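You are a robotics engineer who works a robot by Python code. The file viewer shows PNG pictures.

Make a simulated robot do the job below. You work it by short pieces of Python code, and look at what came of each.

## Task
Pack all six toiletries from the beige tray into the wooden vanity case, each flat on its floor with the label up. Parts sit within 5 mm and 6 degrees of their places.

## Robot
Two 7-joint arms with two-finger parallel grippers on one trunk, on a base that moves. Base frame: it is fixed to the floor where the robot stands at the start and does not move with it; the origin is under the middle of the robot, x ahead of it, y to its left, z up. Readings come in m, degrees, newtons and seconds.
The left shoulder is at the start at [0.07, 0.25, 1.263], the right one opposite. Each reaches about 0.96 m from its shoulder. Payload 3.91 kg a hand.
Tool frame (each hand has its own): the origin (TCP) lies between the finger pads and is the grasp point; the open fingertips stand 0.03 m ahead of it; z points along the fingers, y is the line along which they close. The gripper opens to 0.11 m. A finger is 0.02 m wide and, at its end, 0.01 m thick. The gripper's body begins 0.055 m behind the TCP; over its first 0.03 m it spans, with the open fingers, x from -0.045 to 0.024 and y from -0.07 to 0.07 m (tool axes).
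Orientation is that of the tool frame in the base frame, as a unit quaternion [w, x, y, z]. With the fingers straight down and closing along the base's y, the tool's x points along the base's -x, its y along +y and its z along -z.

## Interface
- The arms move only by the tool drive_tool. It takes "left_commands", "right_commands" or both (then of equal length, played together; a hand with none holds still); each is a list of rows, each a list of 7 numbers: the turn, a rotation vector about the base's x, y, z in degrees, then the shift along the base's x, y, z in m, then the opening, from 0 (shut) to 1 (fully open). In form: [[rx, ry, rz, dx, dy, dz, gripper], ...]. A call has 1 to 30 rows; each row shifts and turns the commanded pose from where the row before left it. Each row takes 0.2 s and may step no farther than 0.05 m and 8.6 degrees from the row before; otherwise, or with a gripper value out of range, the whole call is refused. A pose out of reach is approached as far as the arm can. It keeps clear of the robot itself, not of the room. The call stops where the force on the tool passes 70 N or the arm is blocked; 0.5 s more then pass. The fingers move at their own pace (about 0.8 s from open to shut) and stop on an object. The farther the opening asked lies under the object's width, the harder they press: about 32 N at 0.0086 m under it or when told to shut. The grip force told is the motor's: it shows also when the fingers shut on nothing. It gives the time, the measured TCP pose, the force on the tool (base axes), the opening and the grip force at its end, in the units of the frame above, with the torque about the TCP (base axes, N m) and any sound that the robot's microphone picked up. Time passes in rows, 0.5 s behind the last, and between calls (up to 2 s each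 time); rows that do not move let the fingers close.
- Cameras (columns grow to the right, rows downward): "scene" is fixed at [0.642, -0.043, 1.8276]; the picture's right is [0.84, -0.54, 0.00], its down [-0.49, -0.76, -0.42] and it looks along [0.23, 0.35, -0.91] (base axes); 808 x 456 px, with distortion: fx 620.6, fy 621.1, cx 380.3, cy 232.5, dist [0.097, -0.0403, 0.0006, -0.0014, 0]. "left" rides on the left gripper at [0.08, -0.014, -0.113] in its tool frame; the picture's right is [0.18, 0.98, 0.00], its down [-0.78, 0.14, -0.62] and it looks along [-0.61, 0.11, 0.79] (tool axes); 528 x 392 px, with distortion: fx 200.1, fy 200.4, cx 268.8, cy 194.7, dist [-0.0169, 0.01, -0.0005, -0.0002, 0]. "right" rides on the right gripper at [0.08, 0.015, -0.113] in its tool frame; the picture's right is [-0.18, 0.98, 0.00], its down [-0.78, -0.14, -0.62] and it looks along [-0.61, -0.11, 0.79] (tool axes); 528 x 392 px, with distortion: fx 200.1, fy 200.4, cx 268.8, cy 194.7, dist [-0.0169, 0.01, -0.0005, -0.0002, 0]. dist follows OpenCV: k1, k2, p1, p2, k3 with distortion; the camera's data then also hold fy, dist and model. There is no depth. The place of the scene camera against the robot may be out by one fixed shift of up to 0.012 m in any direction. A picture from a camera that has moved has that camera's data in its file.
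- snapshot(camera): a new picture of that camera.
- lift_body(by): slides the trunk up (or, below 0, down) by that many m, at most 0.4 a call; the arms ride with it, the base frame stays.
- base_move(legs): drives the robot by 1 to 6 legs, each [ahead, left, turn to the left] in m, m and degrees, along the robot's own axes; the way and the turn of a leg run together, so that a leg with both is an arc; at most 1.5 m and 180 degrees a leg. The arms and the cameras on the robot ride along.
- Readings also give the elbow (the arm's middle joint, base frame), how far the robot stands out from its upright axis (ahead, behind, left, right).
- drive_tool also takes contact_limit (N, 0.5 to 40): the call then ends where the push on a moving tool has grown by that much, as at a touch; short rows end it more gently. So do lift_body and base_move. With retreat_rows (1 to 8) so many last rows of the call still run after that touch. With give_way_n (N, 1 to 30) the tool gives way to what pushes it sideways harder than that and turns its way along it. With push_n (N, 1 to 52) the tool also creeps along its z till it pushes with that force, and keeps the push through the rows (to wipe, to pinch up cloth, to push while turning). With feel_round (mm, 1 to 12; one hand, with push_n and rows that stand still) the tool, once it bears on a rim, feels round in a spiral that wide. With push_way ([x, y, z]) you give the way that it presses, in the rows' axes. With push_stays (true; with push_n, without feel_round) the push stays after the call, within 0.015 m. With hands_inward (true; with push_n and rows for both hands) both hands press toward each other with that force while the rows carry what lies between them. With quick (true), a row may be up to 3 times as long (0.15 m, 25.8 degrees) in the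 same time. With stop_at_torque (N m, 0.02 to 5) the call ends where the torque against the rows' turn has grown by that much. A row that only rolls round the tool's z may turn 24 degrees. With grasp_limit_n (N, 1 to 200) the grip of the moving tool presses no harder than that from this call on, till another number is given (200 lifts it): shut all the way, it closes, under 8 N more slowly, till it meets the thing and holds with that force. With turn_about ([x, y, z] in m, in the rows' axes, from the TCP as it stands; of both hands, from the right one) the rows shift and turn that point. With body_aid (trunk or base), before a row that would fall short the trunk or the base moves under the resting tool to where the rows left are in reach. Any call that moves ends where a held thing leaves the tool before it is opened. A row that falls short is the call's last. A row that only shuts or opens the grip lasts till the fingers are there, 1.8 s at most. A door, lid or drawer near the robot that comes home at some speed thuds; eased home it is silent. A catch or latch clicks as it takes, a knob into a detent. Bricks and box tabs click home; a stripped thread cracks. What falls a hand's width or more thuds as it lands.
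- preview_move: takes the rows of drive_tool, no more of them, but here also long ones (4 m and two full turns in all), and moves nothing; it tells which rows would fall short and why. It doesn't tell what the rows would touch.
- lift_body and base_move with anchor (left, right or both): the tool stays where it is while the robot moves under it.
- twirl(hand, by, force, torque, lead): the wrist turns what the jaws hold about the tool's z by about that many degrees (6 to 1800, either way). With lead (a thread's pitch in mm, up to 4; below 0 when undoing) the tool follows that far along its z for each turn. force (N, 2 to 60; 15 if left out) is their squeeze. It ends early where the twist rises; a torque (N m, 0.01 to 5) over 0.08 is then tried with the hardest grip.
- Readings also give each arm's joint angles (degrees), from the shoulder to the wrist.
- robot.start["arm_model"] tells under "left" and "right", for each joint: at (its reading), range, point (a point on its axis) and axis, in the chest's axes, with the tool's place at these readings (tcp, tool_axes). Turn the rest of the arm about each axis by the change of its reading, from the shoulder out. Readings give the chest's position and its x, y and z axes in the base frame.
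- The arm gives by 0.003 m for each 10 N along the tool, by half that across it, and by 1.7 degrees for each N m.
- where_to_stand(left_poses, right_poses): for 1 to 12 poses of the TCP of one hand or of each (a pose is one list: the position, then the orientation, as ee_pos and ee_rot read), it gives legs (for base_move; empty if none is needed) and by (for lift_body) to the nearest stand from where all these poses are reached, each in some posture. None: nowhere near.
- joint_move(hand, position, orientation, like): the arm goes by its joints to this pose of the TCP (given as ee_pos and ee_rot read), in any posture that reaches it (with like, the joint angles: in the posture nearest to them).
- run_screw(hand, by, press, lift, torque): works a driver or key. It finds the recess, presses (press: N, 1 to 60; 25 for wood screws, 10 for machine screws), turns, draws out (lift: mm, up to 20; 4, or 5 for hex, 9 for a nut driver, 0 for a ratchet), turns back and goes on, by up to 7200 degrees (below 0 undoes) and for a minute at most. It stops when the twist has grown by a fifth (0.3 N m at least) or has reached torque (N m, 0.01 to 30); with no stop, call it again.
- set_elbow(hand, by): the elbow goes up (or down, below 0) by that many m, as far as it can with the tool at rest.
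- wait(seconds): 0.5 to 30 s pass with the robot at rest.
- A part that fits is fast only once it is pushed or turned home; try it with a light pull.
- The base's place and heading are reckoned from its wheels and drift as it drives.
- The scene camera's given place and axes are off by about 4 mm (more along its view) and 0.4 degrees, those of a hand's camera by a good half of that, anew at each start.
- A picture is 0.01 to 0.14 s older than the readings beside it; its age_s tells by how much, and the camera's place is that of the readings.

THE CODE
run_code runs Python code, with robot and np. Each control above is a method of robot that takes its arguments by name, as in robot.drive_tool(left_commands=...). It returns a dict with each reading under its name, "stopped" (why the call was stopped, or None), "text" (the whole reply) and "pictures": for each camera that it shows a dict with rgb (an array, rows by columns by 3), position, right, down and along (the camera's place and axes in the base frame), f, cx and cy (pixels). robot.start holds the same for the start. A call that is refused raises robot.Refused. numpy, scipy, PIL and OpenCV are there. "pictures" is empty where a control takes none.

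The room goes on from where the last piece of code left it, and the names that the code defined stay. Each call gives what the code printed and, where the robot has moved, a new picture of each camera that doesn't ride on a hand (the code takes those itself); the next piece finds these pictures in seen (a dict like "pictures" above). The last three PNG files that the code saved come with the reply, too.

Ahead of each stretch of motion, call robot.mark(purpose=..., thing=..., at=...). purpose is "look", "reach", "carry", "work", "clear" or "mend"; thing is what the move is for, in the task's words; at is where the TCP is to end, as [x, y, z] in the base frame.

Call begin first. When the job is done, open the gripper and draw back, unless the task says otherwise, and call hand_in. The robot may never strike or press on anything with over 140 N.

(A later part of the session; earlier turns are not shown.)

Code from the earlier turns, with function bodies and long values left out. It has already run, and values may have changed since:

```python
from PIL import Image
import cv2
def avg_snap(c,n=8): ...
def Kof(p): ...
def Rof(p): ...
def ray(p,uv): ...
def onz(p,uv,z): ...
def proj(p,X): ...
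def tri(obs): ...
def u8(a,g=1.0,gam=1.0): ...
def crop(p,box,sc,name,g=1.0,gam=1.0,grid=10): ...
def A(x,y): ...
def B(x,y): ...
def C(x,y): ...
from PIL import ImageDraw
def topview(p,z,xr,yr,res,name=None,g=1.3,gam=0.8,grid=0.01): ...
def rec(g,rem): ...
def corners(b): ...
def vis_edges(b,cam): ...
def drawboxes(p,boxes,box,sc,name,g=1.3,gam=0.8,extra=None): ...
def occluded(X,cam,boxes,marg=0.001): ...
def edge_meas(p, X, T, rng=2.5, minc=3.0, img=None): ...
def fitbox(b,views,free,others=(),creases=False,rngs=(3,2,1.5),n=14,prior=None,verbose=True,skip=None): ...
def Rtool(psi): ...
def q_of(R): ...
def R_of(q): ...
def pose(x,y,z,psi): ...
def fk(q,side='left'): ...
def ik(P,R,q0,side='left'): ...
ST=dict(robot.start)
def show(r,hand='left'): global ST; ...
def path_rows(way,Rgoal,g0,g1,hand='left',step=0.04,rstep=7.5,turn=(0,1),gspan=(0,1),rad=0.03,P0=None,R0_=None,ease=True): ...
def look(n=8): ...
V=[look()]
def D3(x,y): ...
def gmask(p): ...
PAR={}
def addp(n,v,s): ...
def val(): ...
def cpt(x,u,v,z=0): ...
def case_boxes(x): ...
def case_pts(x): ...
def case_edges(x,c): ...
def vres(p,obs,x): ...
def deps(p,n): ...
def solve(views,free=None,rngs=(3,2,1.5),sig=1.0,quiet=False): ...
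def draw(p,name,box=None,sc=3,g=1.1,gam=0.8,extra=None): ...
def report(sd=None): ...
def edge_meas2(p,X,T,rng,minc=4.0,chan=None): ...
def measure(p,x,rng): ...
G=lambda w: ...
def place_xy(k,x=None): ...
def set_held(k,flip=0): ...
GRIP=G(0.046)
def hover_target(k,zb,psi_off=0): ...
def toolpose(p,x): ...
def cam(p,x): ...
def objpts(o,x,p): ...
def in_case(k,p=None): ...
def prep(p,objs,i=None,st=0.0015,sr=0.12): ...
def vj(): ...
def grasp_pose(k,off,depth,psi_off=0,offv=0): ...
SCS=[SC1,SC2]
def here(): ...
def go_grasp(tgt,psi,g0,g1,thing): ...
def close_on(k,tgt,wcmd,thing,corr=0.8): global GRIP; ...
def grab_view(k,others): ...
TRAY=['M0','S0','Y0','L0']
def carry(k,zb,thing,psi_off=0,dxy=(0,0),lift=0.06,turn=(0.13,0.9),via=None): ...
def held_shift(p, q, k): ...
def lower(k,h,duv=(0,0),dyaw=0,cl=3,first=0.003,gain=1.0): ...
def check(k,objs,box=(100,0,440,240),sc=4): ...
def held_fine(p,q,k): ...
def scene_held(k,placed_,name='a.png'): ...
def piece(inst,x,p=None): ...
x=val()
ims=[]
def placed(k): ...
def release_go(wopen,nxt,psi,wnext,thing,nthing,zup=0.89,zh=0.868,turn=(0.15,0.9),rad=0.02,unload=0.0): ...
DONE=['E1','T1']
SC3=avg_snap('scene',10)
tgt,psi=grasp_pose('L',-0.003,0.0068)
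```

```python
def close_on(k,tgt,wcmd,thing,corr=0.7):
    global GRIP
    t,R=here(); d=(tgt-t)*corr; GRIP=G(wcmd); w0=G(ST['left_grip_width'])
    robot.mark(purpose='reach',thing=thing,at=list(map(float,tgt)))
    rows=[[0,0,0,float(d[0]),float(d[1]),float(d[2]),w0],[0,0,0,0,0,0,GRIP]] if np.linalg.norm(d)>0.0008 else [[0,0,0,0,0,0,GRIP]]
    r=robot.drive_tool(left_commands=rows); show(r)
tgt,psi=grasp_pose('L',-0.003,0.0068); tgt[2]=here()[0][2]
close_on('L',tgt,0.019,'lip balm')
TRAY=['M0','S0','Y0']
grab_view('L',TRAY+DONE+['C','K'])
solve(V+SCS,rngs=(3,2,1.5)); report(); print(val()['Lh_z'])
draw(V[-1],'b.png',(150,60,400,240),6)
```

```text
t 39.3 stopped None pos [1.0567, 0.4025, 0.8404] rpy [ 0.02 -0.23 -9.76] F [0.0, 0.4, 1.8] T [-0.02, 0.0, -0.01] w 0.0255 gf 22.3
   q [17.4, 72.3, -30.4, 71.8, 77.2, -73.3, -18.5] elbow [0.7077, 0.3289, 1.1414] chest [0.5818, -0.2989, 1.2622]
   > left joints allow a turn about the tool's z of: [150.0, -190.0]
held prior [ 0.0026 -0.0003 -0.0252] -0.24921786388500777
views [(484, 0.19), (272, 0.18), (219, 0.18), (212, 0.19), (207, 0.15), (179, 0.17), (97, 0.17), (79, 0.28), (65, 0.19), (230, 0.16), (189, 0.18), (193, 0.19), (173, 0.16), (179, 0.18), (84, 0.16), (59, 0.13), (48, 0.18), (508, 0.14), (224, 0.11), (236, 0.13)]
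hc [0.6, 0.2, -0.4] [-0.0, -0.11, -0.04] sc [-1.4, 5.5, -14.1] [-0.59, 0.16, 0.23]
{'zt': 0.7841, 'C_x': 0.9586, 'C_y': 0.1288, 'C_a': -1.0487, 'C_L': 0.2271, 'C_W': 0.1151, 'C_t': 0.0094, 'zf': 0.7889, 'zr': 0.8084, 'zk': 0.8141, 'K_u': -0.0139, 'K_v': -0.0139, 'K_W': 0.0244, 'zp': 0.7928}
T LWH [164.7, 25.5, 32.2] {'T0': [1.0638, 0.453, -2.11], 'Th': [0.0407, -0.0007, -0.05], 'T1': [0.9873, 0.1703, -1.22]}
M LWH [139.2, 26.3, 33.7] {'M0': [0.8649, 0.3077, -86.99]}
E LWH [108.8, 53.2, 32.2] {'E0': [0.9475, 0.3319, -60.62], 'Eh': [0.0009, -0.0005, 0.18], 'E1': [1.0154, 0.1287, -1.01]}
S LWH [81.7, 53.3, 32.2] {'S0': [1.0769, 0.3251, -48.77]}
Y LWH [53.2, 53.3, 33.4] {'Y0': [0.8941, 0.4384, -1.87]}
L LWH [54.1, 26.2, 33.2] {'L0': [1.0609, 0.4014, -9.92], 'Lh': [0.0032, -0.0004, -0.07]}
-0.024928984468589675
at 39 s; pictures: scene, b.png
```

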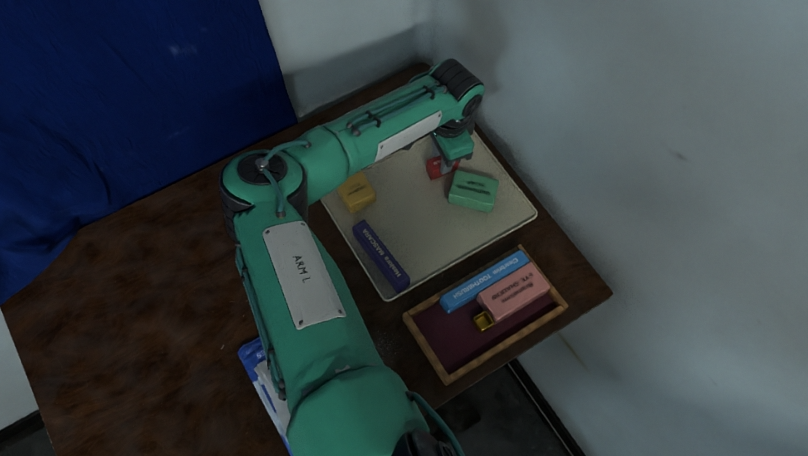

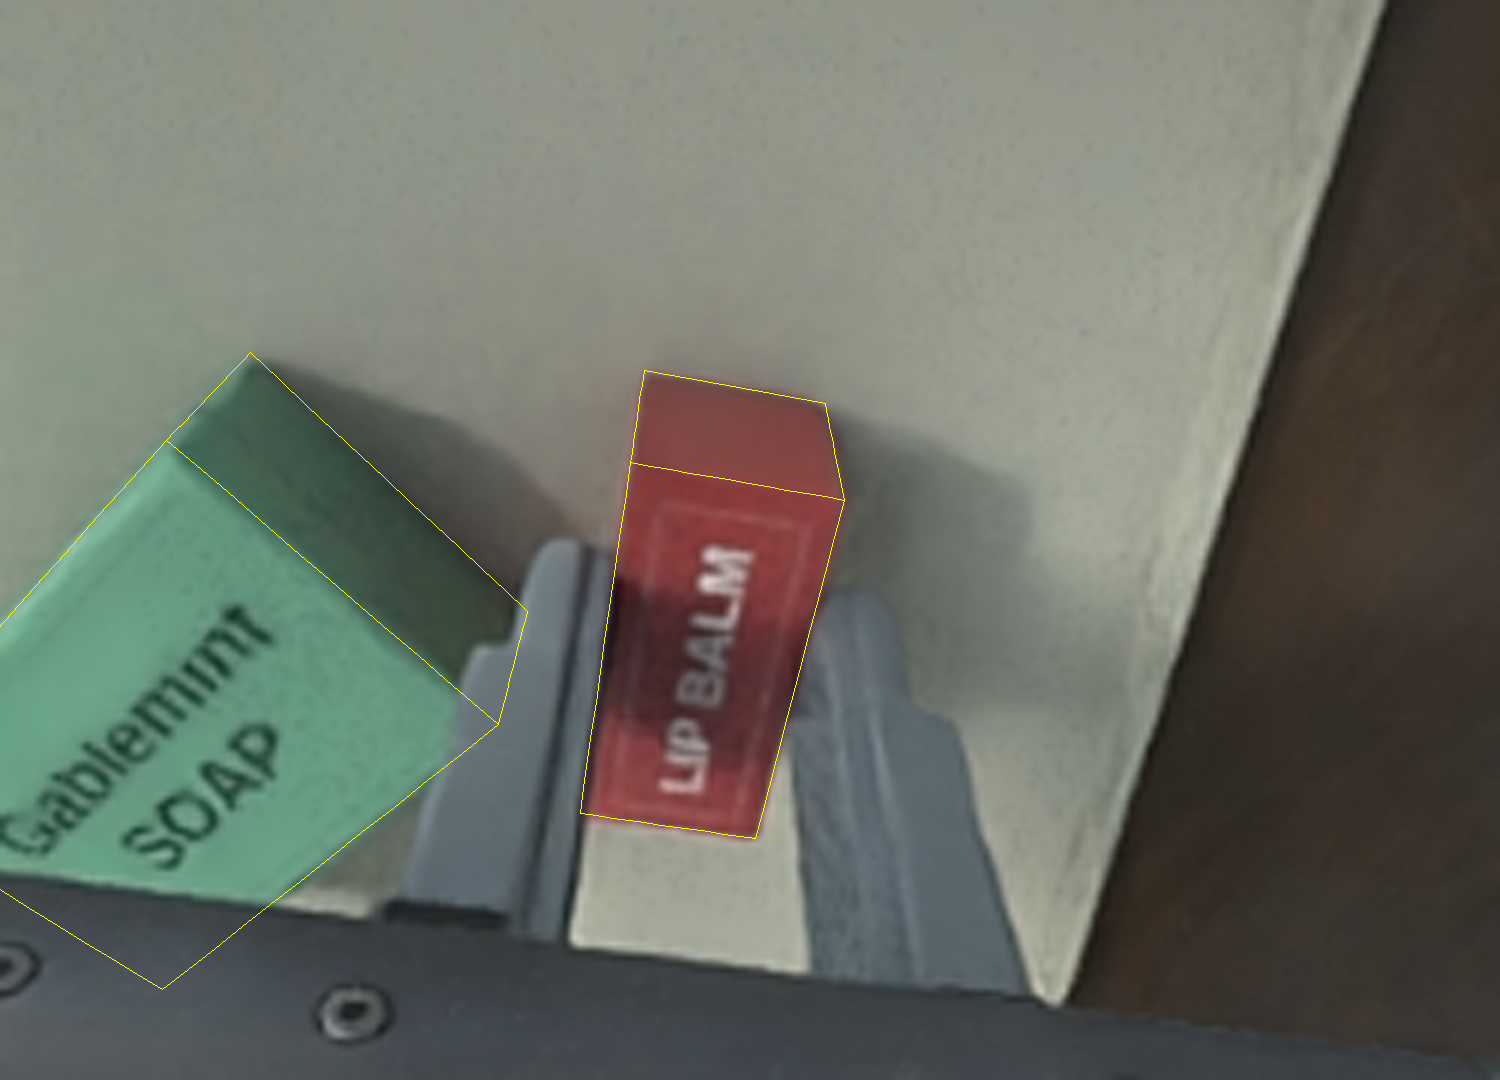

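```python
addp('Lh_z',-0.023,0.0006)
solve(V+SCS,rngs=(1.5,)); print(val()['Lh_z'],here()[0]); vj()
carry('L',0.8315,'lip balm',dxy=(-0.0005,0.0),lift=0.062)
V.append(look()); prep(V[-1],TRAY+DONE+['Lh','C','K'],len(V)-1)
held_fine(V[-2],V[-1],'L')
solve(V+SCS,rngs=(4,2.5,1.5)); vj(); in_case('L'); in_case('T'); in_case('E')
draw(V[-1],'b.png',(150,30,400,240),6)
```

```text
views [(483, 0.17), (274, 0.18), (217, 0.18), (211, 0.19), (211, 0.16), (179, 0.18), (98, 0.17), (79, 0.28), (65, 0.19), (231, 0.16), (188, 0.17), (190, 0.18), (174, 0.16), (179, 0.19), (84, 0.17), (59, 0.14), (48, 0.21), (509, 0.14), (224, 0.11), (237, 0.13)]
-0.02314041832218423 [1.058  0.4022 0.8413]
10 fit [-0.6, 2.1, 1.8] [-0.03, 0.02, 0.04] read-cam [-0.5  1.9  1.2]
11 fit [0.8, -0.1, -0.2] [-0.02, 0.03, 0.03] read-cam [ 1.   0.3 -0.2]
12 fit [-0.3, 0.4, 0.5] [0.02, 0.02, -0.06] read-cam [-1.1  0.2 -0.5]
13 fit [-0.8, -0.3, 0.6] [0.09, -0.03, 0.01] read-cam [-1.6 -0.6 -0.4]
14 fit [-0.1, -1.1, -0.2] [-0.04, 0.0, 0.03] read-cam [ 0.3  0.2 -0.2]
15 fit [-0.5, 0.1, -0.4] [-0.01, 0.01, -0.05] read-cam [-0.2  0.5  0.6]
16 fit [-0.4, -0.0, -1.2] [0.04, 0.01, -0.05] read-cam [-1.7  0.3 -2.1]
13 every row is in reach [0.9278 0.1438 0.8879]
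t 42.3 stopped None pos [0.9265, 0.1429, 0.8883] rpy [ 0.34  0.   -1.26] F [-0.3, 0.1, 0.0] T [0.01, -0.01, -0.02] w 0.0255 gf 21.7
   q [1.7, 89.6, -35.2, 127.1, 67.4, -64.4, 41.5] elbow [0.6675, 0.3515, 1.2486] chest [0.5815, -0.2991, 1.2622]
   > left joints allow a turn about the tool's z of: [210.0, -130.0]
held shift px [array([-1.08, -1.24]), array([-0.  ,  0.02]), array([-0.03,  0.04])]
views [(477, 0.2), (271, 0.17), (220, 0.19), (212, 0.21), (207, 0.17), (176, 0.19), (97, 0.17), (79, 0.27), (66, 0.2), (229, 0.16), (191, 0.16), (191, 0.18), (173, 0.15), (177, 0.17), (84, 0.19), (59, 0.12), (49, 0.19), (243, 0.18), (505, 0.16), (222, 0.12), (229, 0.13)]
11 fit [0.6, -0.2, -0.2] [-0.01, 0.03, 0.01] read-cam [ 1.   0.3 -0.2]
12 fit [-0.5, 0.3, 0.5] [0.02, 0.01, -0.08] read-cam [-1.1  0.2 -0.5]
13 fit [-1.0, -0.4, 0.7] [0.09, -0.03, -0.01] read-cam [-1.6 -0.6 -0.4]
14 fit [-0.1, -1.1, -0.2] [-0.05, 0.0, 0.04] read-cam [ 0.3  0.2 -0.2]
15 fit [-0.5, 0.0, -0.5] [-0.02, 0.01, -0.04] read-cam [-0.2  0.5  0.6]
16 fit [-0.5, -0.0, -1.2] [0.04, 0.01, -0.04] read-cam [-1.7  0.3 -2.1]
17 fit [0.9, 0.5, 0.3] [-0.03, 0.05, -0.09] read-cam [ 0.7  0.3 -0.3]
L off place (mm) [-1.7 -0.6] yaw -0.35 bottom over floor 42.8
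T off place (mm) [-0.3  0.1] yaw -0.17 bottom over floor 3.4
E off place (mm) [0.7 1.1] yaw 0.18 bottom over floor 3.4
at 42 s; pictures: scene, b.png
```

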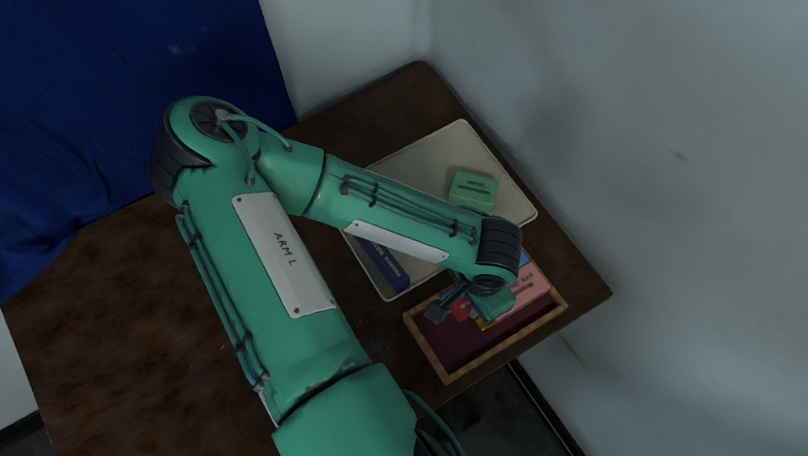

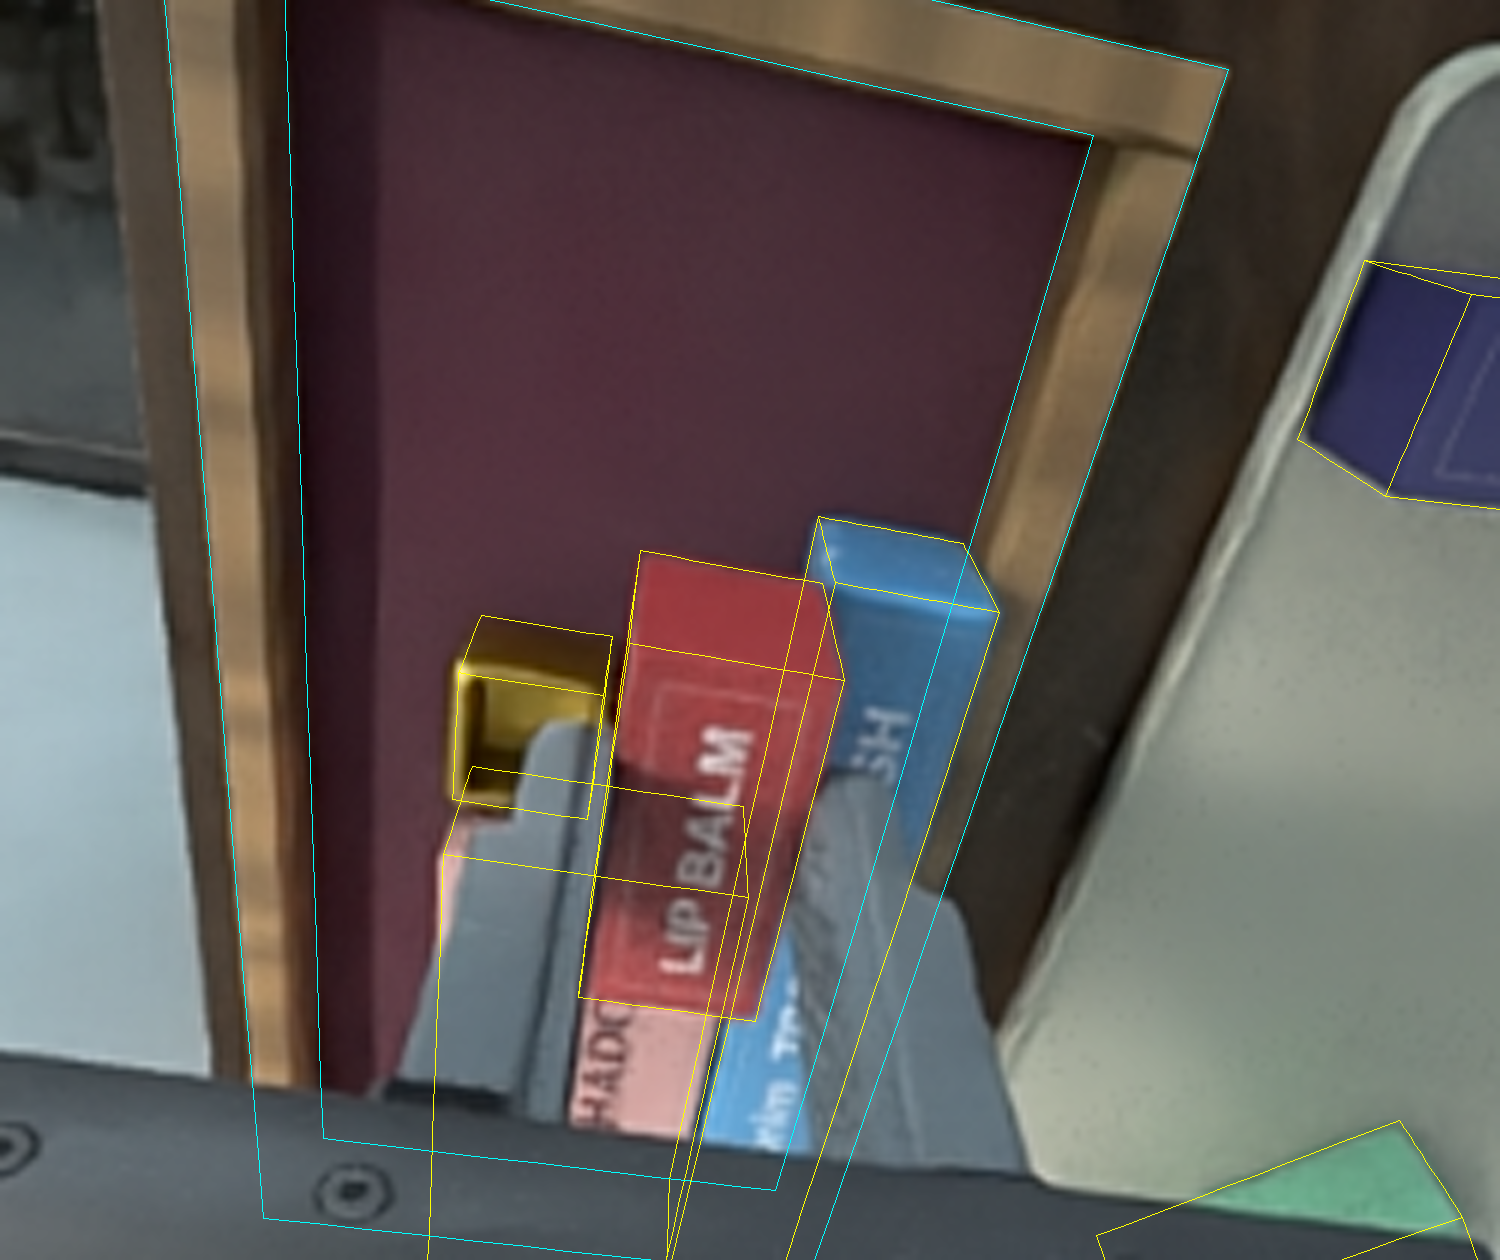

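```python
x=val(); hL=(x['zp']-x['zf'])+(0.03+x['Lh_z'])+0.0008; print(hL)
r=lower('L',hL,duv=(0.0,0.0),dyaw=0,cl=3,first=0.002,gain=0.8)
check('L',TRAY+DONE+['Lh','C','K'],(150,30,400,240),6); held_fine(V[-2],V[-1],'L')
```

```text
0.010973121862455365
L off place (mm) [-1.7 -0.6] yaw -0.35 bottom over floor 42.8
first row [-0.5384 -0.1551  0.3546  0.0013  0.0008 -0.002   0.1727] dz -0.0319
t 44.6 stopped None pos [0.9281, 0.1453, 0.8554] rpy [-0.23 -0.   -0.69] F [0.5, 0.2, 1.6] T [0.02, -0.01, -0.03] w 0.0255 gf 21.2
   q [0.5, 85.8, -36.5, 123.6, 64.5, -63.2, 40.6] elbow [0.6668, 0.3501, 1.2212] chest [0.5824, -0.2993, 1.2614]
   > left joints allow a turn about the tool's z of: [210.0, -130.0]
held shift (corr,dx,dy px) [array([0.99, 0.  , 0.  ]), array([0.99, 0.  , 0.  ])]
views [(478, 0.21), (268, 0.18), (218, 0.2), (210, 0.21), (207, 0.18), (175, 0.18), (98, 0.16), (79, 0.27), (64, 0.19), (228, 0.14), (191, 0.16), (186, 0.14), (172, 0.15), (175, 0.16), (82, 0.19), (58, 0.12), (48, 0.2), (239, 0.18), (196, 0.17), (505, 0.17), (223, 0.12), (233, 0.14)]
12 fit [-0.5, 0.2, 0.6] [0.03, 0.02, -0.08] read-cam [-1.1  0.2 -0.5]
13 fit [-1.0, -0.5, 0.7] [0.09, -0.03, -0.01] read-cam [-1.6 -0.6 -0.4]
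14 fit [-0.1, -1.1, -0.3] [-0.04, 0.0, 0.03] read-cam [ 0.3  0.2 -0.2]
15 fit [-0.5, 0.0, -0.6] [-0.01, 0.01, -0.04] read-cam [-0.2  0.5  0.6]
16 fit [-0.4, -0.0, -1.3] [0.04, 0.01, -0.04] read-cam [-1.7  0.3 -2.1]
17 fit [0.9, 0.4, 0.3] [-0.02, 0.05, -0.07] read-cam [ 0.7  0.3 -0.3]
18 fit [-0.3, 0.3, 0.2] [-0.0, 0.01, -0.12] read-cam [-0.9  0.5 -0.9]
E off place (mm) [0.6 1.1] yaw 0.18 bottom over floor 3.0
T off place (mm) [-0.4  0.2] yaw -0.18 bottom over floor 3.0
L off place (mm) [0.3 1.3] yaw 0.18 bottom over floor 10.1
held shift px [array([-0.49,  0.03]), array([-0.01, -0.01]), array([ 0.  , -0.01])]
at 45 s; pictures: scene, b.png
```

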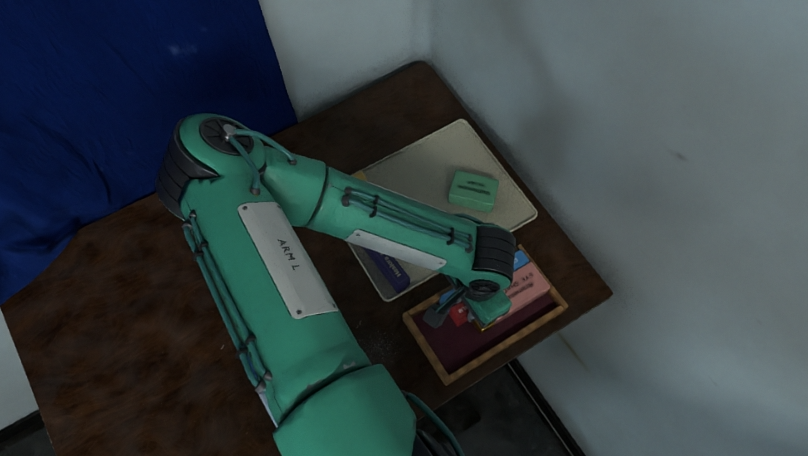

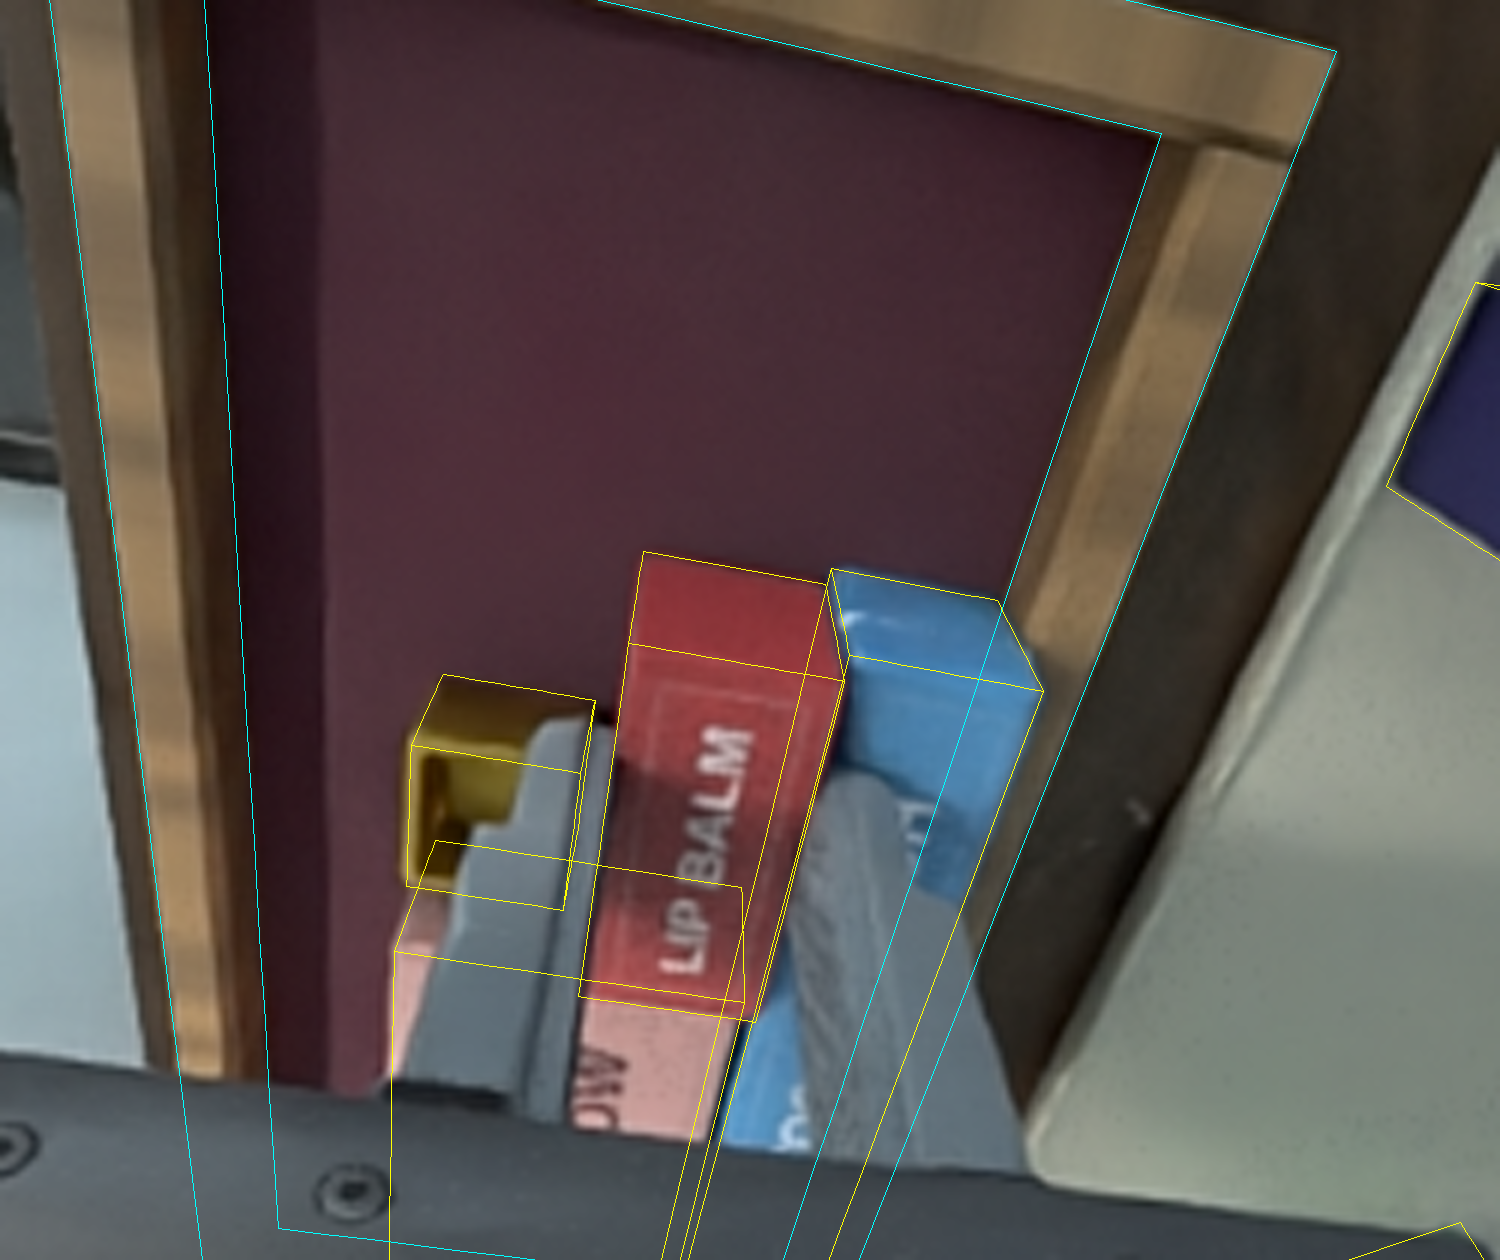

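```python
b=placed('L'); PAR['L1_x'][2]=PAR['L1_y'][2]=0.003; PAR['L1_a'][2]=2
t,R=here()
robot.mark(purpose='clear',thing='lip balm',at=[float(t[0]),float(t[1]),0.89])
r=robot.drive_tool(left_commands=[[0,0,0,0,0,0,G(0.032)]]); show(r)
DONE=['E1','T1','L1']
V.append(look()); prep(V[-1],TRAY+DONE+['C','K'],len(V)-1)
solve(V+SCS,rngs=(3,2,1.5)); vj(); in_case('L'); in_case('T'); in_case('E')
draw(V[-1],'b.png',(150,30,400,240),6)
```

```text
L off place (mm) [0.3 1.3] yaw 0.18 bottom over floor 10.1
t 45.4 stopped None pos [0.9282, 0.1453, 0.8553] rpy [-0.11 -0.   -0.69] F [-0.8, -0.2, 2.4] T [0.05, 0.03, 0.0] w 0.0324 gf 0.1
   q [0.6, 85.6, -36.5, 123.5, 64.5, -63.4, 40.5] elbow [0.6686, 0.3487, 1.2222] chest [0.5821, -0.2995, 1.2614]
   > left joints allow a turn about the tool's z of: [210.0, -130.0]
views [(481, 0.2), (269, 0.18), (220, 0.19), (212, 0.21), (209, 0.17), (176, 0.19), (98, 0.17), (79, 0.27), (65, 0.19), (229, 0.15), (192, 0.16), (185, 0.14), (174, 0.15), (177, 0.17), (84, 0.17), (59, 0.13), (47, 0.21), (240, 0.17), (196, 0.17), (197, 0.17), (507, 0.17), (224, 0.12), (231, 0.15)]
13 fit [-1.0, -0.5, 0.7] [0.09, -0.04, 0.0] read-cam [-1.6 -0.6 -0.4]
14 fit [-0.1, -1.1, -0.4] [-0.04, 0.0, 0.04] read-cam [ 0.3  0.2 -0.2]
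15 fit [-0.5, 0.0, -0.6] [-0.01, 0.01, -0.04] read-cam [-0.2  0.5  0.6]
16 fit [-0.4, -0.0, -1.3] [0.04, 0.01, -0.04] read-cam [-1.7  0.3 -2.1]
17 fit [0.9, 0.4, 0.3] [-0.02, 0.04, -0.06] read-cam [ 0.7  0.3 -0.3]
18 fit [-0.3, 0.3, 0.2] [-0.01, 0.01, -0.1] read-cam [-0.9  0.5 -0.9]
19 fit [-0.2, 0.3, 0.1] [-0.02, 0.03, -0.11] read-cam [-0.8  0.5 -1. ]
L off place (mm) [0.5 0.5] yaw 1.1 bottom over floor 3.1
T off place (mm) [-0.5  0.1] yaw -0.16 bottom over floor 3.1
E off place (mm) [0.4 1.1] yaw 0.13 bottom over floor 3.1
at 45 s; pictures: scene, b.png
```

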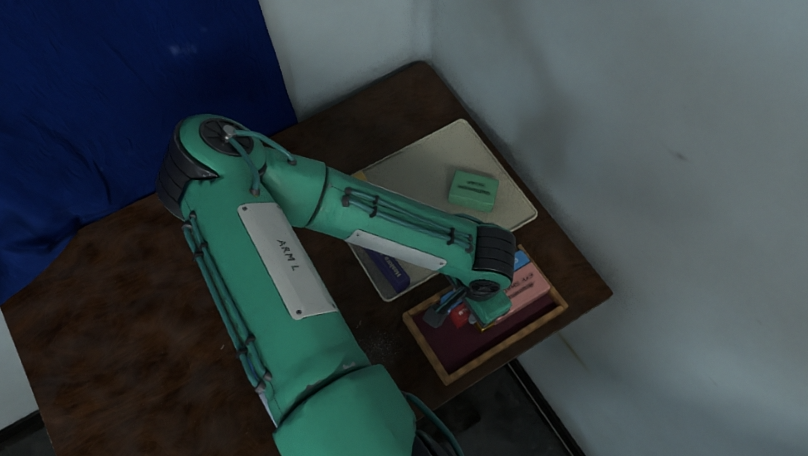

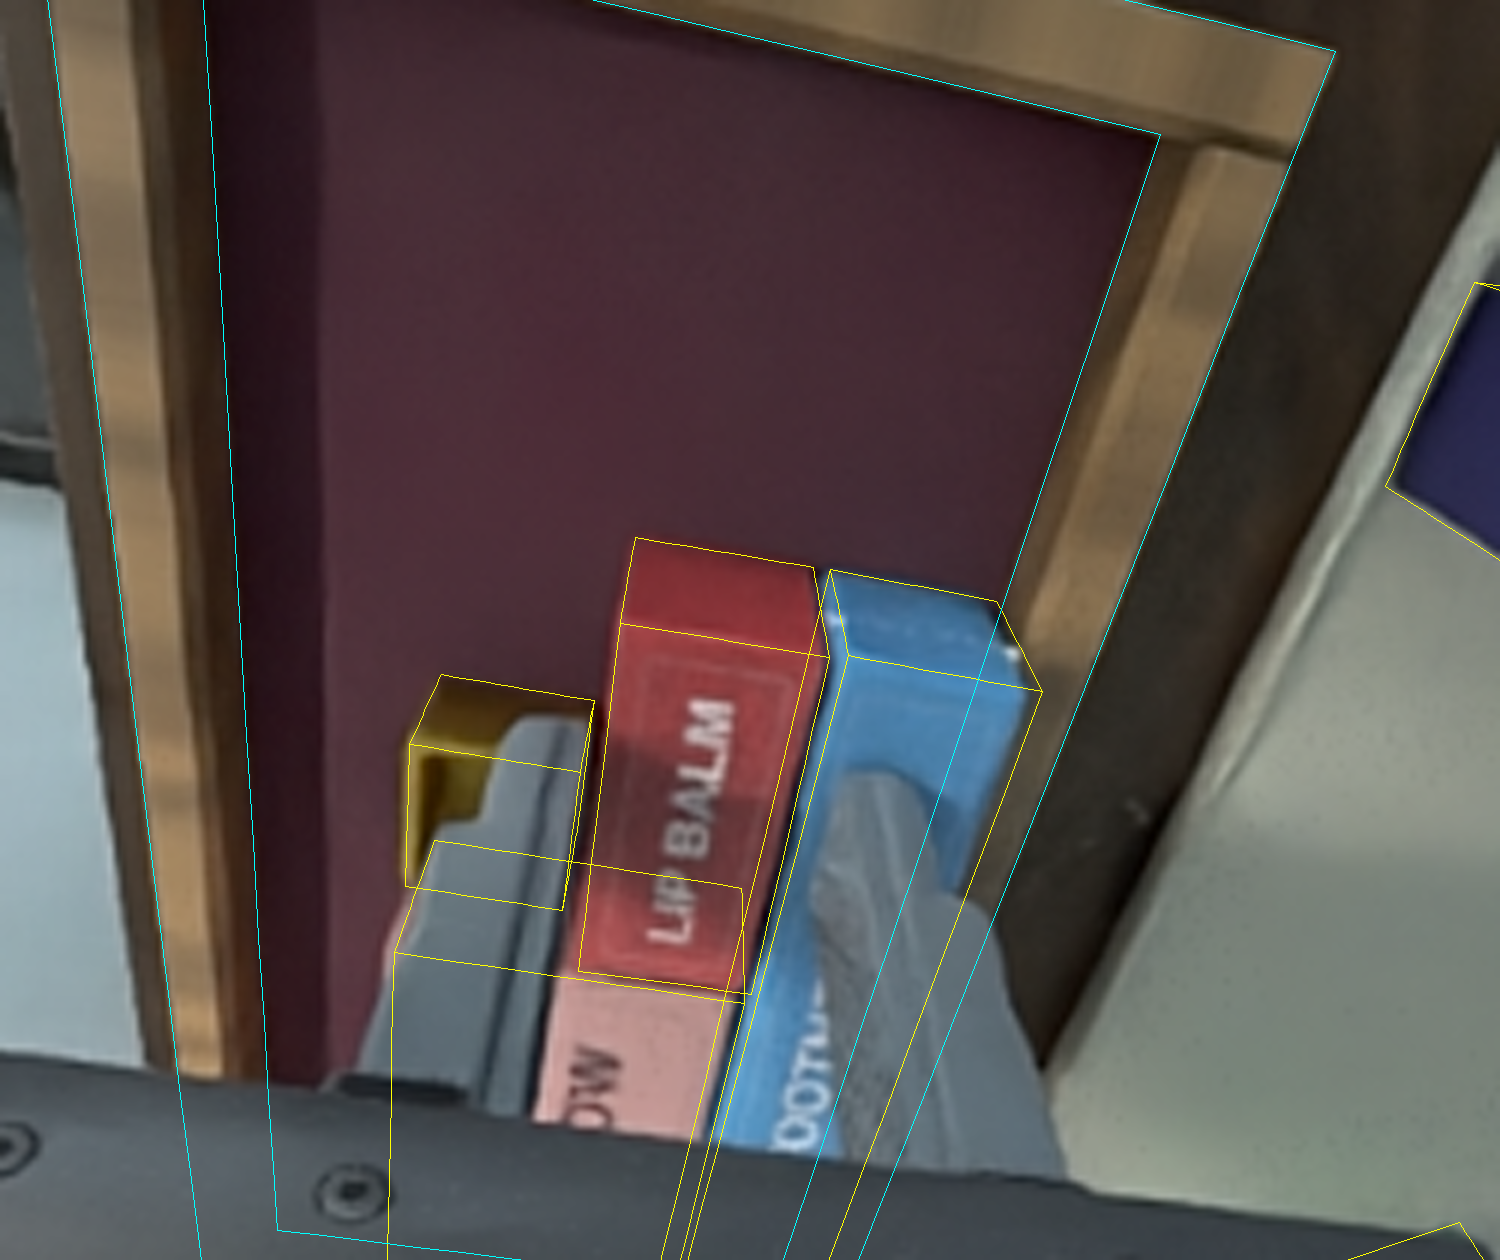

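```python
def go_next(nxt,psi,wnext,nthing,zup=0.89,zh=0.868,turn=(0.15,0.9),rad=0.02,gspan=(0.2,0.8)):
    t,R=here()
    rows=path_rows([[t[0],t[1],zup],[nxt[0],nxt[1],zup],[nxt[0],nxt[1],zh]],Rtool(psi),G(ST['left_grip_width']),G(wnext),turn=turn,gspan=gspan,rad=rad,P0=t,R0_=R)
    print(len(rows),robot.preview_move(left_commands=rows)['text'])
    robot.mark(purpose='reach',thing=nthing,at=list(map(float,nxt)))
    r=robot.drive_tool(left_commands=rows); show(r)
tgt,psi=grasp_pose('Y',0,0.012); print(tgt,psi)
go_next(tgt,psi,0.068,'face powder')
V.append(look()); prep(V[-1],TRAY+DONE+['C','K'],len(V)-1)
solve(V+SCS,rngs=(4,2,1.5)); report(); vj()
draw(V[-1],'b.png')
SCx=avg_snap('scene',10); prep(SCx,DONE+['C','K']); draw(SCx,'a.png',(390,235,580,395),7)
```

```text
[0.8943 0.4384 0.8348] -1.7983662920910866
11 every row is in reach
t 48.9 stopped None pos [0.8919, 0.4368, 0.8684] rpy [ 0.12 -0.57 -1.72] F [0.3, -0.1, 0.3] T [-0.02, 0.01, -0.02] w 0.0676 gf 0.2
   q [5.1, 102.5, -56.1, 88.9, 110.6, -40.5, -19.2] elbow [0.6564, 0.3436, 1.3335] chest [0.5813, -0.2993, 1.2606]
   > left joints allow a turn about the tool's z of: [150.0, -220.0]
views [(480, 0.21), (270, 0.19), (220, 0.19), (212, 0.21), (209, 0.17), (176, 0.2), (98, 0.17), (79, 0.27), (65, 0.19), (230, 0.14), (192, 0.16), (186, 0.13), (174, 0.15), (177, 0.16), (84, 0.17), (59, 0.13), (47, 0.21), (241, 0.17), (196, 0.17), (197, 0.17), (134, 0.15), (508, 0.18), (224, 0.12), (231, 0.14)]
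hc [0.3, 0.5, -0.7] [0.07, -0.06, 0.0] sc [2.2, 5.7, -14.4] [-0.61, 0.31, 0.32]
{'zt': 0.7837, 'C_x': 0.9589, 'C_y': 0.1287, 'C_a': -1.0297, 'C_L': 0.2259, 'C_W': 0.1143, 'C_t': 0.0099, 'zf': 0.7902, 'zr': 0.8084, 'zk': 0.8145, 'K_u': -0.0145, 'K_v': -0.0142, 'K_W': 0.0242, 'zp': 0.793}
T LWH [164.8, 25.6, 32.2] {'T0': [1.064, 0.453, -2.13], 'Th': [0.0408, -0.0006, -0.09], 'T1': [0.9872, 0.1704, -1.2]}
M LWH [138.7, 26.5, 33.6] {'M0': [0.8649, 0.3079, -87.02]}
E LWH [108.8, 53.3, 32.2] {'E0': [0.9477, 0.3319, -60.59], 'Eh': [0.001, -0.0004, 0.14], 'E1': [1.0154, 0.1288, -0.82]}
S LWH [81.6, 53.3, 32.5] {'S0': [1.0771, 0.325, -48.81]}
Y LWH [53.2, 53.3, 33.1] {'Y0': [0.8944, 0.4385, -2.0]}
L LWH [53.9, 26.3, 33.3] {'L0': [1.0611, 0.4014, -9.95], 'Lh': [0.0028, -0.0004, -0.05], 'L1': [0.9318, 0.1436, -0.12]}
14 fit [-0.1, -1.1, -0.3] [-0.05, 0.01, 0.04] read-cam [ 0.3  0.2 -0.2]
15 fit [-0.5, 0.0, -0.6] [-0.02, 0.01, -0.04] read-cam [-0.2  0.5  0.6]
16 fit [-0.5, 0.0, -1.3] [0.04, 0.01, -0.04] read-cam [-1.7  0.3 -2.1]
17 fit [0.9, 0.4, 0.3] [-0.02, 0.04, -0.05] read-cam [ 0.7  0.3 -0.3]
18 fit [-0.3, 0.3, 0.2] [-0.01, 0.01, -0.1] read-cam [-0.9  0.5 -0.9]
19 fit [-0.2, 0.3, 0.1] [-0.02, 0.03, -0.11] read-cam [-0.8  0.5 -1. ]
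20 fit [-0.1, 0.0, 0.2] [0.03, -0.02, -0.04] read-cam [-1.3 -0.   1.3]
at 49 s; pictures: scene, b.png, a.png
```

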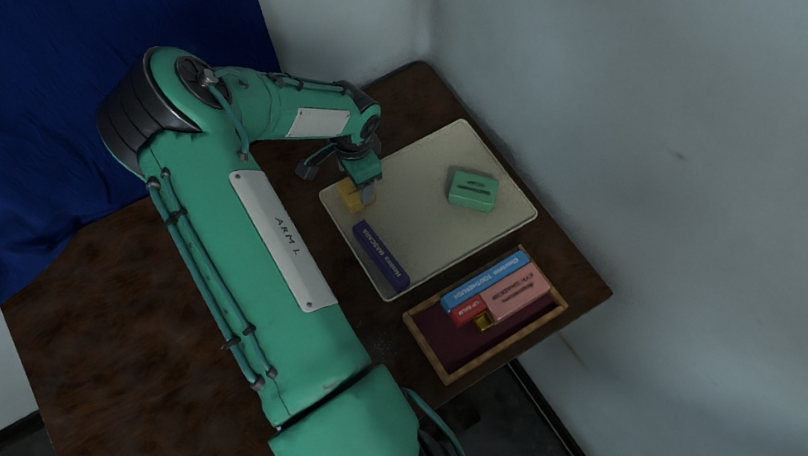

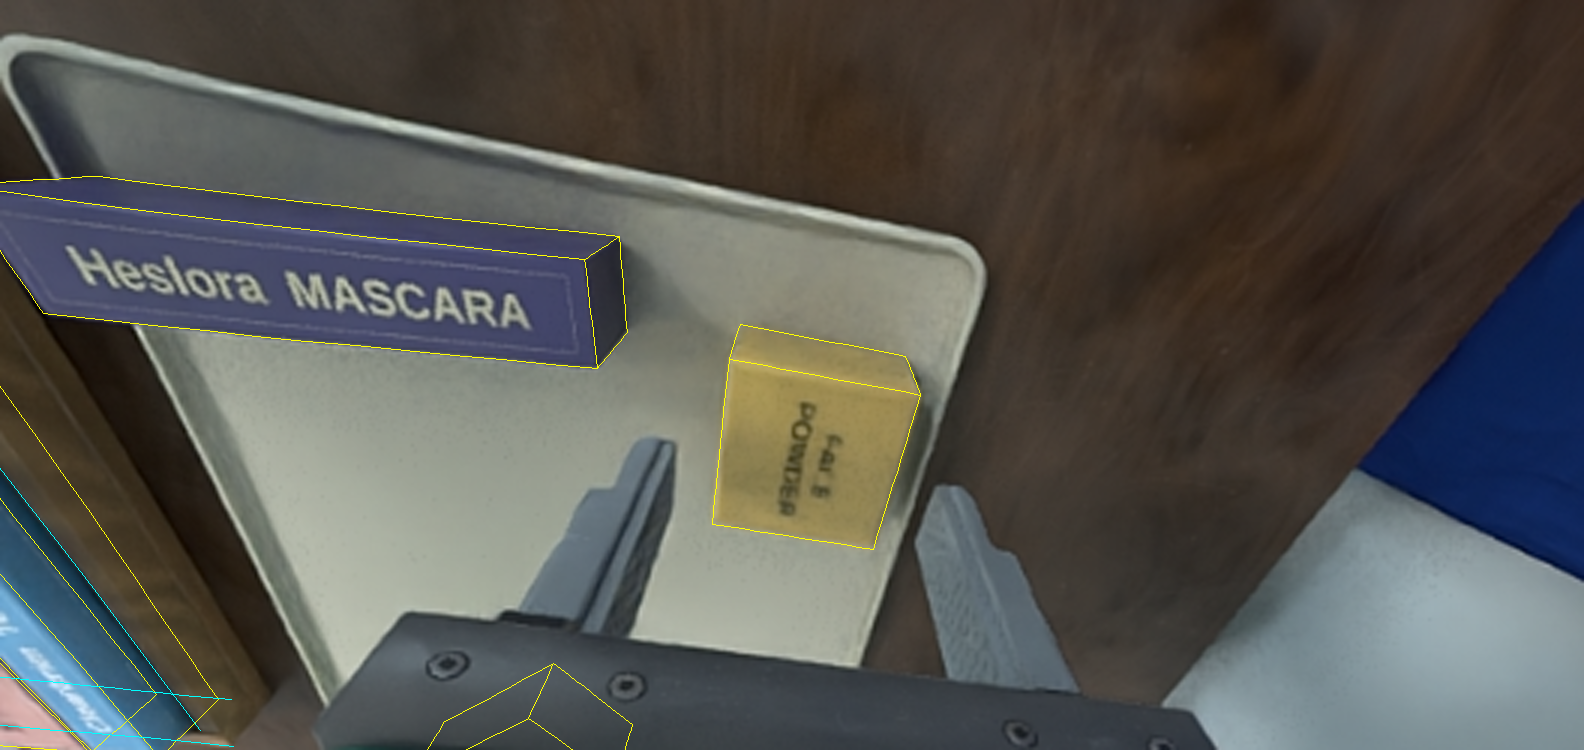

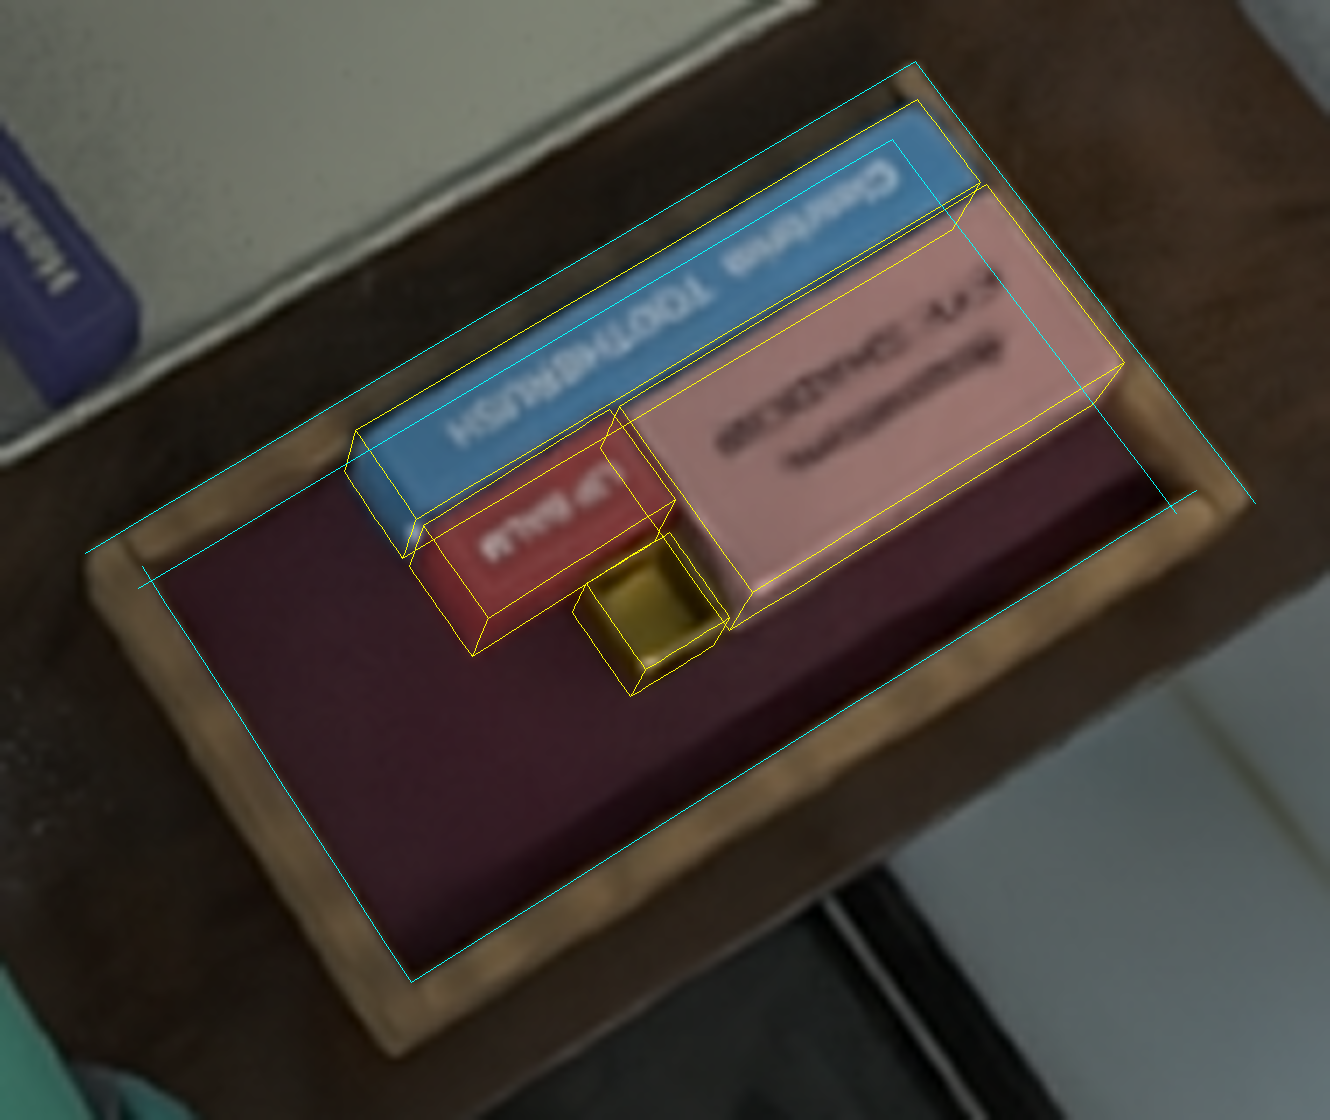

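```python
tgt,psi=grasp_pose('Y',0,0.012)
go_grasp(tgt,psi,G(0.068),G(0.068),'face powder')
V.append(look()); prep(V[-1],TRAY+DONE+['C','K'],len(V)-1)
solve(V+SCS,rngs=(3,2,1.5)); print(here()[0],grasp_pose('Y',0,0.012))
def grab_view(k,others):
    x=val(); ztop=x['zt']+x[k+'_H']; hz=ztop-here()[0][2]
    p=look(); V.append(p); prep(p,others+[k+'h'],len(V)-1)
    b=piece(k+'0',x); R=p['R']@np.diag([-1.,1,-1]); psi=np.degrees(np.arctan2(R[1,0],R[0,0]))
    d=R.T@(np.array([b[0],b[1],b[6]])-p['tcp']); a=(b[2]-psi+225)%360-225
    addp(k+'h_x',d[0],0.002); addp(k+'h_y',-0.0005,0.002); addp(k+'h_z',hz,0.0006); addp(k+'h_a',round(a/90)*90,1.0)
    print('held prior',d.round(4),hz,a)
tgt,psi=grasp_pose('Y',0,0.012); err=tgt-here()[0]; print(err)
assert np.abs(err).max()<0.004
tgt[2]=here()[0][2]
close_on('Y',tgt,0.046,'face powder')
TRAY=['M0','S0']
grab_view('Y',TRAY+DONE+['C','K'])
solve(V+SCS,rngs=(3,2,1.5)); report(); print(val()['Yh_z'])
draw(V[-1],'b.png',(150,60,400,240),6)
```

```text
vision tcp [0.8931 0.4368 0.8673] target [0.8944 0.4385 0.8349] delta [ 0.0012  0.0017 -0.0325]
t 50.0 stopped None pos [0.8948, 0.4402, 0.835] rpy [-0.12  0.23 -1.6 ] F [-0.4, 0.3, 0.1] T [0.03, -0.04, -0.04] w 0.0676 gf 0.1
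   q [4.3, 97.9, -55.0, 85.2, 107.8, -41.3, -18.8] elbow [0.6648, 0.3481, 1.299] chest [0.5813, -0.2992, 1.2606]
   > left joints allow a turn about the tool's z of: [150.0, -190.0]
views [(482, 0.22), (270, 0.2), (219, 0.2), (211, 0.21), (209, 0.17), (177, 0.19), (98, 0.18), (79, 0.27), (65, 0.18), (230, 0.14), (192, 0.16), (185, 0.13), (174, 0.15), (177, 0.16), (84, 0.17), (59, 0.13), (47, 0.21), (241, 0.17), (195, 0.17), (197, 0.17), (134, 0.12), (109, 0.17), (505, 0.18), (224, 0.12), (231, 0.14)]
[0.8946 0.439  0.8351] (array([0.8945, 0.4384, 0.8348]), -2.1327563724606087)
[-0.0001 -0.0006 -0.0003]
t 50.6 stopped None pos [0.8951, 0.4402, 0.835] rpy [-0.24  0.34 -2.18] F [-0.4, -0.6, 0.6] T [-0.01, -0.02, -0.02] w 0.0538 gf 26.2
   q [4.3, 97.7, -54.9, 85.1, 107.7, -41.5, -19.3] elbow [0.6604, 0.3474, 1.3006] chest [0.5812, -0.2994, 1.2606]
   > left joints allow a turn about the tool's z of: [150.0, -190.0]
held prior [-0.0008 -0.0017 -0.0179] -0.0186266674381792 0.09650248444859244
views [(483, 0.22), (270, 0.19), (220, 0.19), (211, 0.21), (209, 0.17), (177, 0.19), (98, 0.18), (79, 0.27), (65, 0.18), (230, 0.14), (192, 0.16), (186, 0.13), (174, 0.14), (177, 0.17), (84, 0.17), (59, 0.13), (47, 0.21), (240, 0.17), (195, 0.17), (197, 0.18), (134, 0.13), (109, 0.16), (99, 0.12), (505, 0.18), (223, 0.12), (230, 0.14)]
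hc [0.4, 0.5, -1.0] [0.09, -0.05, 0.0] sc [1.7, 5.6, -14.5] [-0.6, 0.28, 0.31]
{'zt': 0.7838, 'C_x': 0.9588, 'C_y': 0.1287, 'C_a': -1.0291, 'C_L': 0.2259, 'C_W': 0.1143, 'C_t': 0.0098, 'zf': 0.7905, 'zr': 0.8087, 'zk': 0.8146, 'K_u': -0.0144, 'K_v': -0.0142, 'K_W': 0.0243, 'zp': 0.793}
T LWH [164.7, 25.6, 32.2] {'T0': [1.0639, 0.4531, -2.14], 'Th': [0.0408, -0.0006, -0.09], 'T1': [0.9871, 0.1703, -1.28]}
M LWH [138.7, 26.4, 33.8] {'M0': [0.8648, 0.3079, -87.01]}
E LWH [108.8, 53.3, 32.4] {'E0': [0.9476, 0.3319, -60.59], 'Eh': [0.0009, -0.0004, 0.14], 'E1': [1.0154, 0.1288, -0.78]}
S LWH [81.6, 53.3, 32.6] {'S0': [1.0771, 0.325, -48.81]}
Y LWH [52.9, 53.3, 32.9] {'Y0': [0.8944, 0.4385, -2.09], 'Yh': [0.0001, -0.0002, -0.1]}
L LWH [54.0, 26.3, 33.3] {'L0': [1.061, 0.4015, -9.94], 'Lh': [0.0028, -0.0004, -0.06], 'L1': [0.9318, 0.1436, -0.12]}
-0.018788315057565768
at 51 s; pictures: scene, b.png
```

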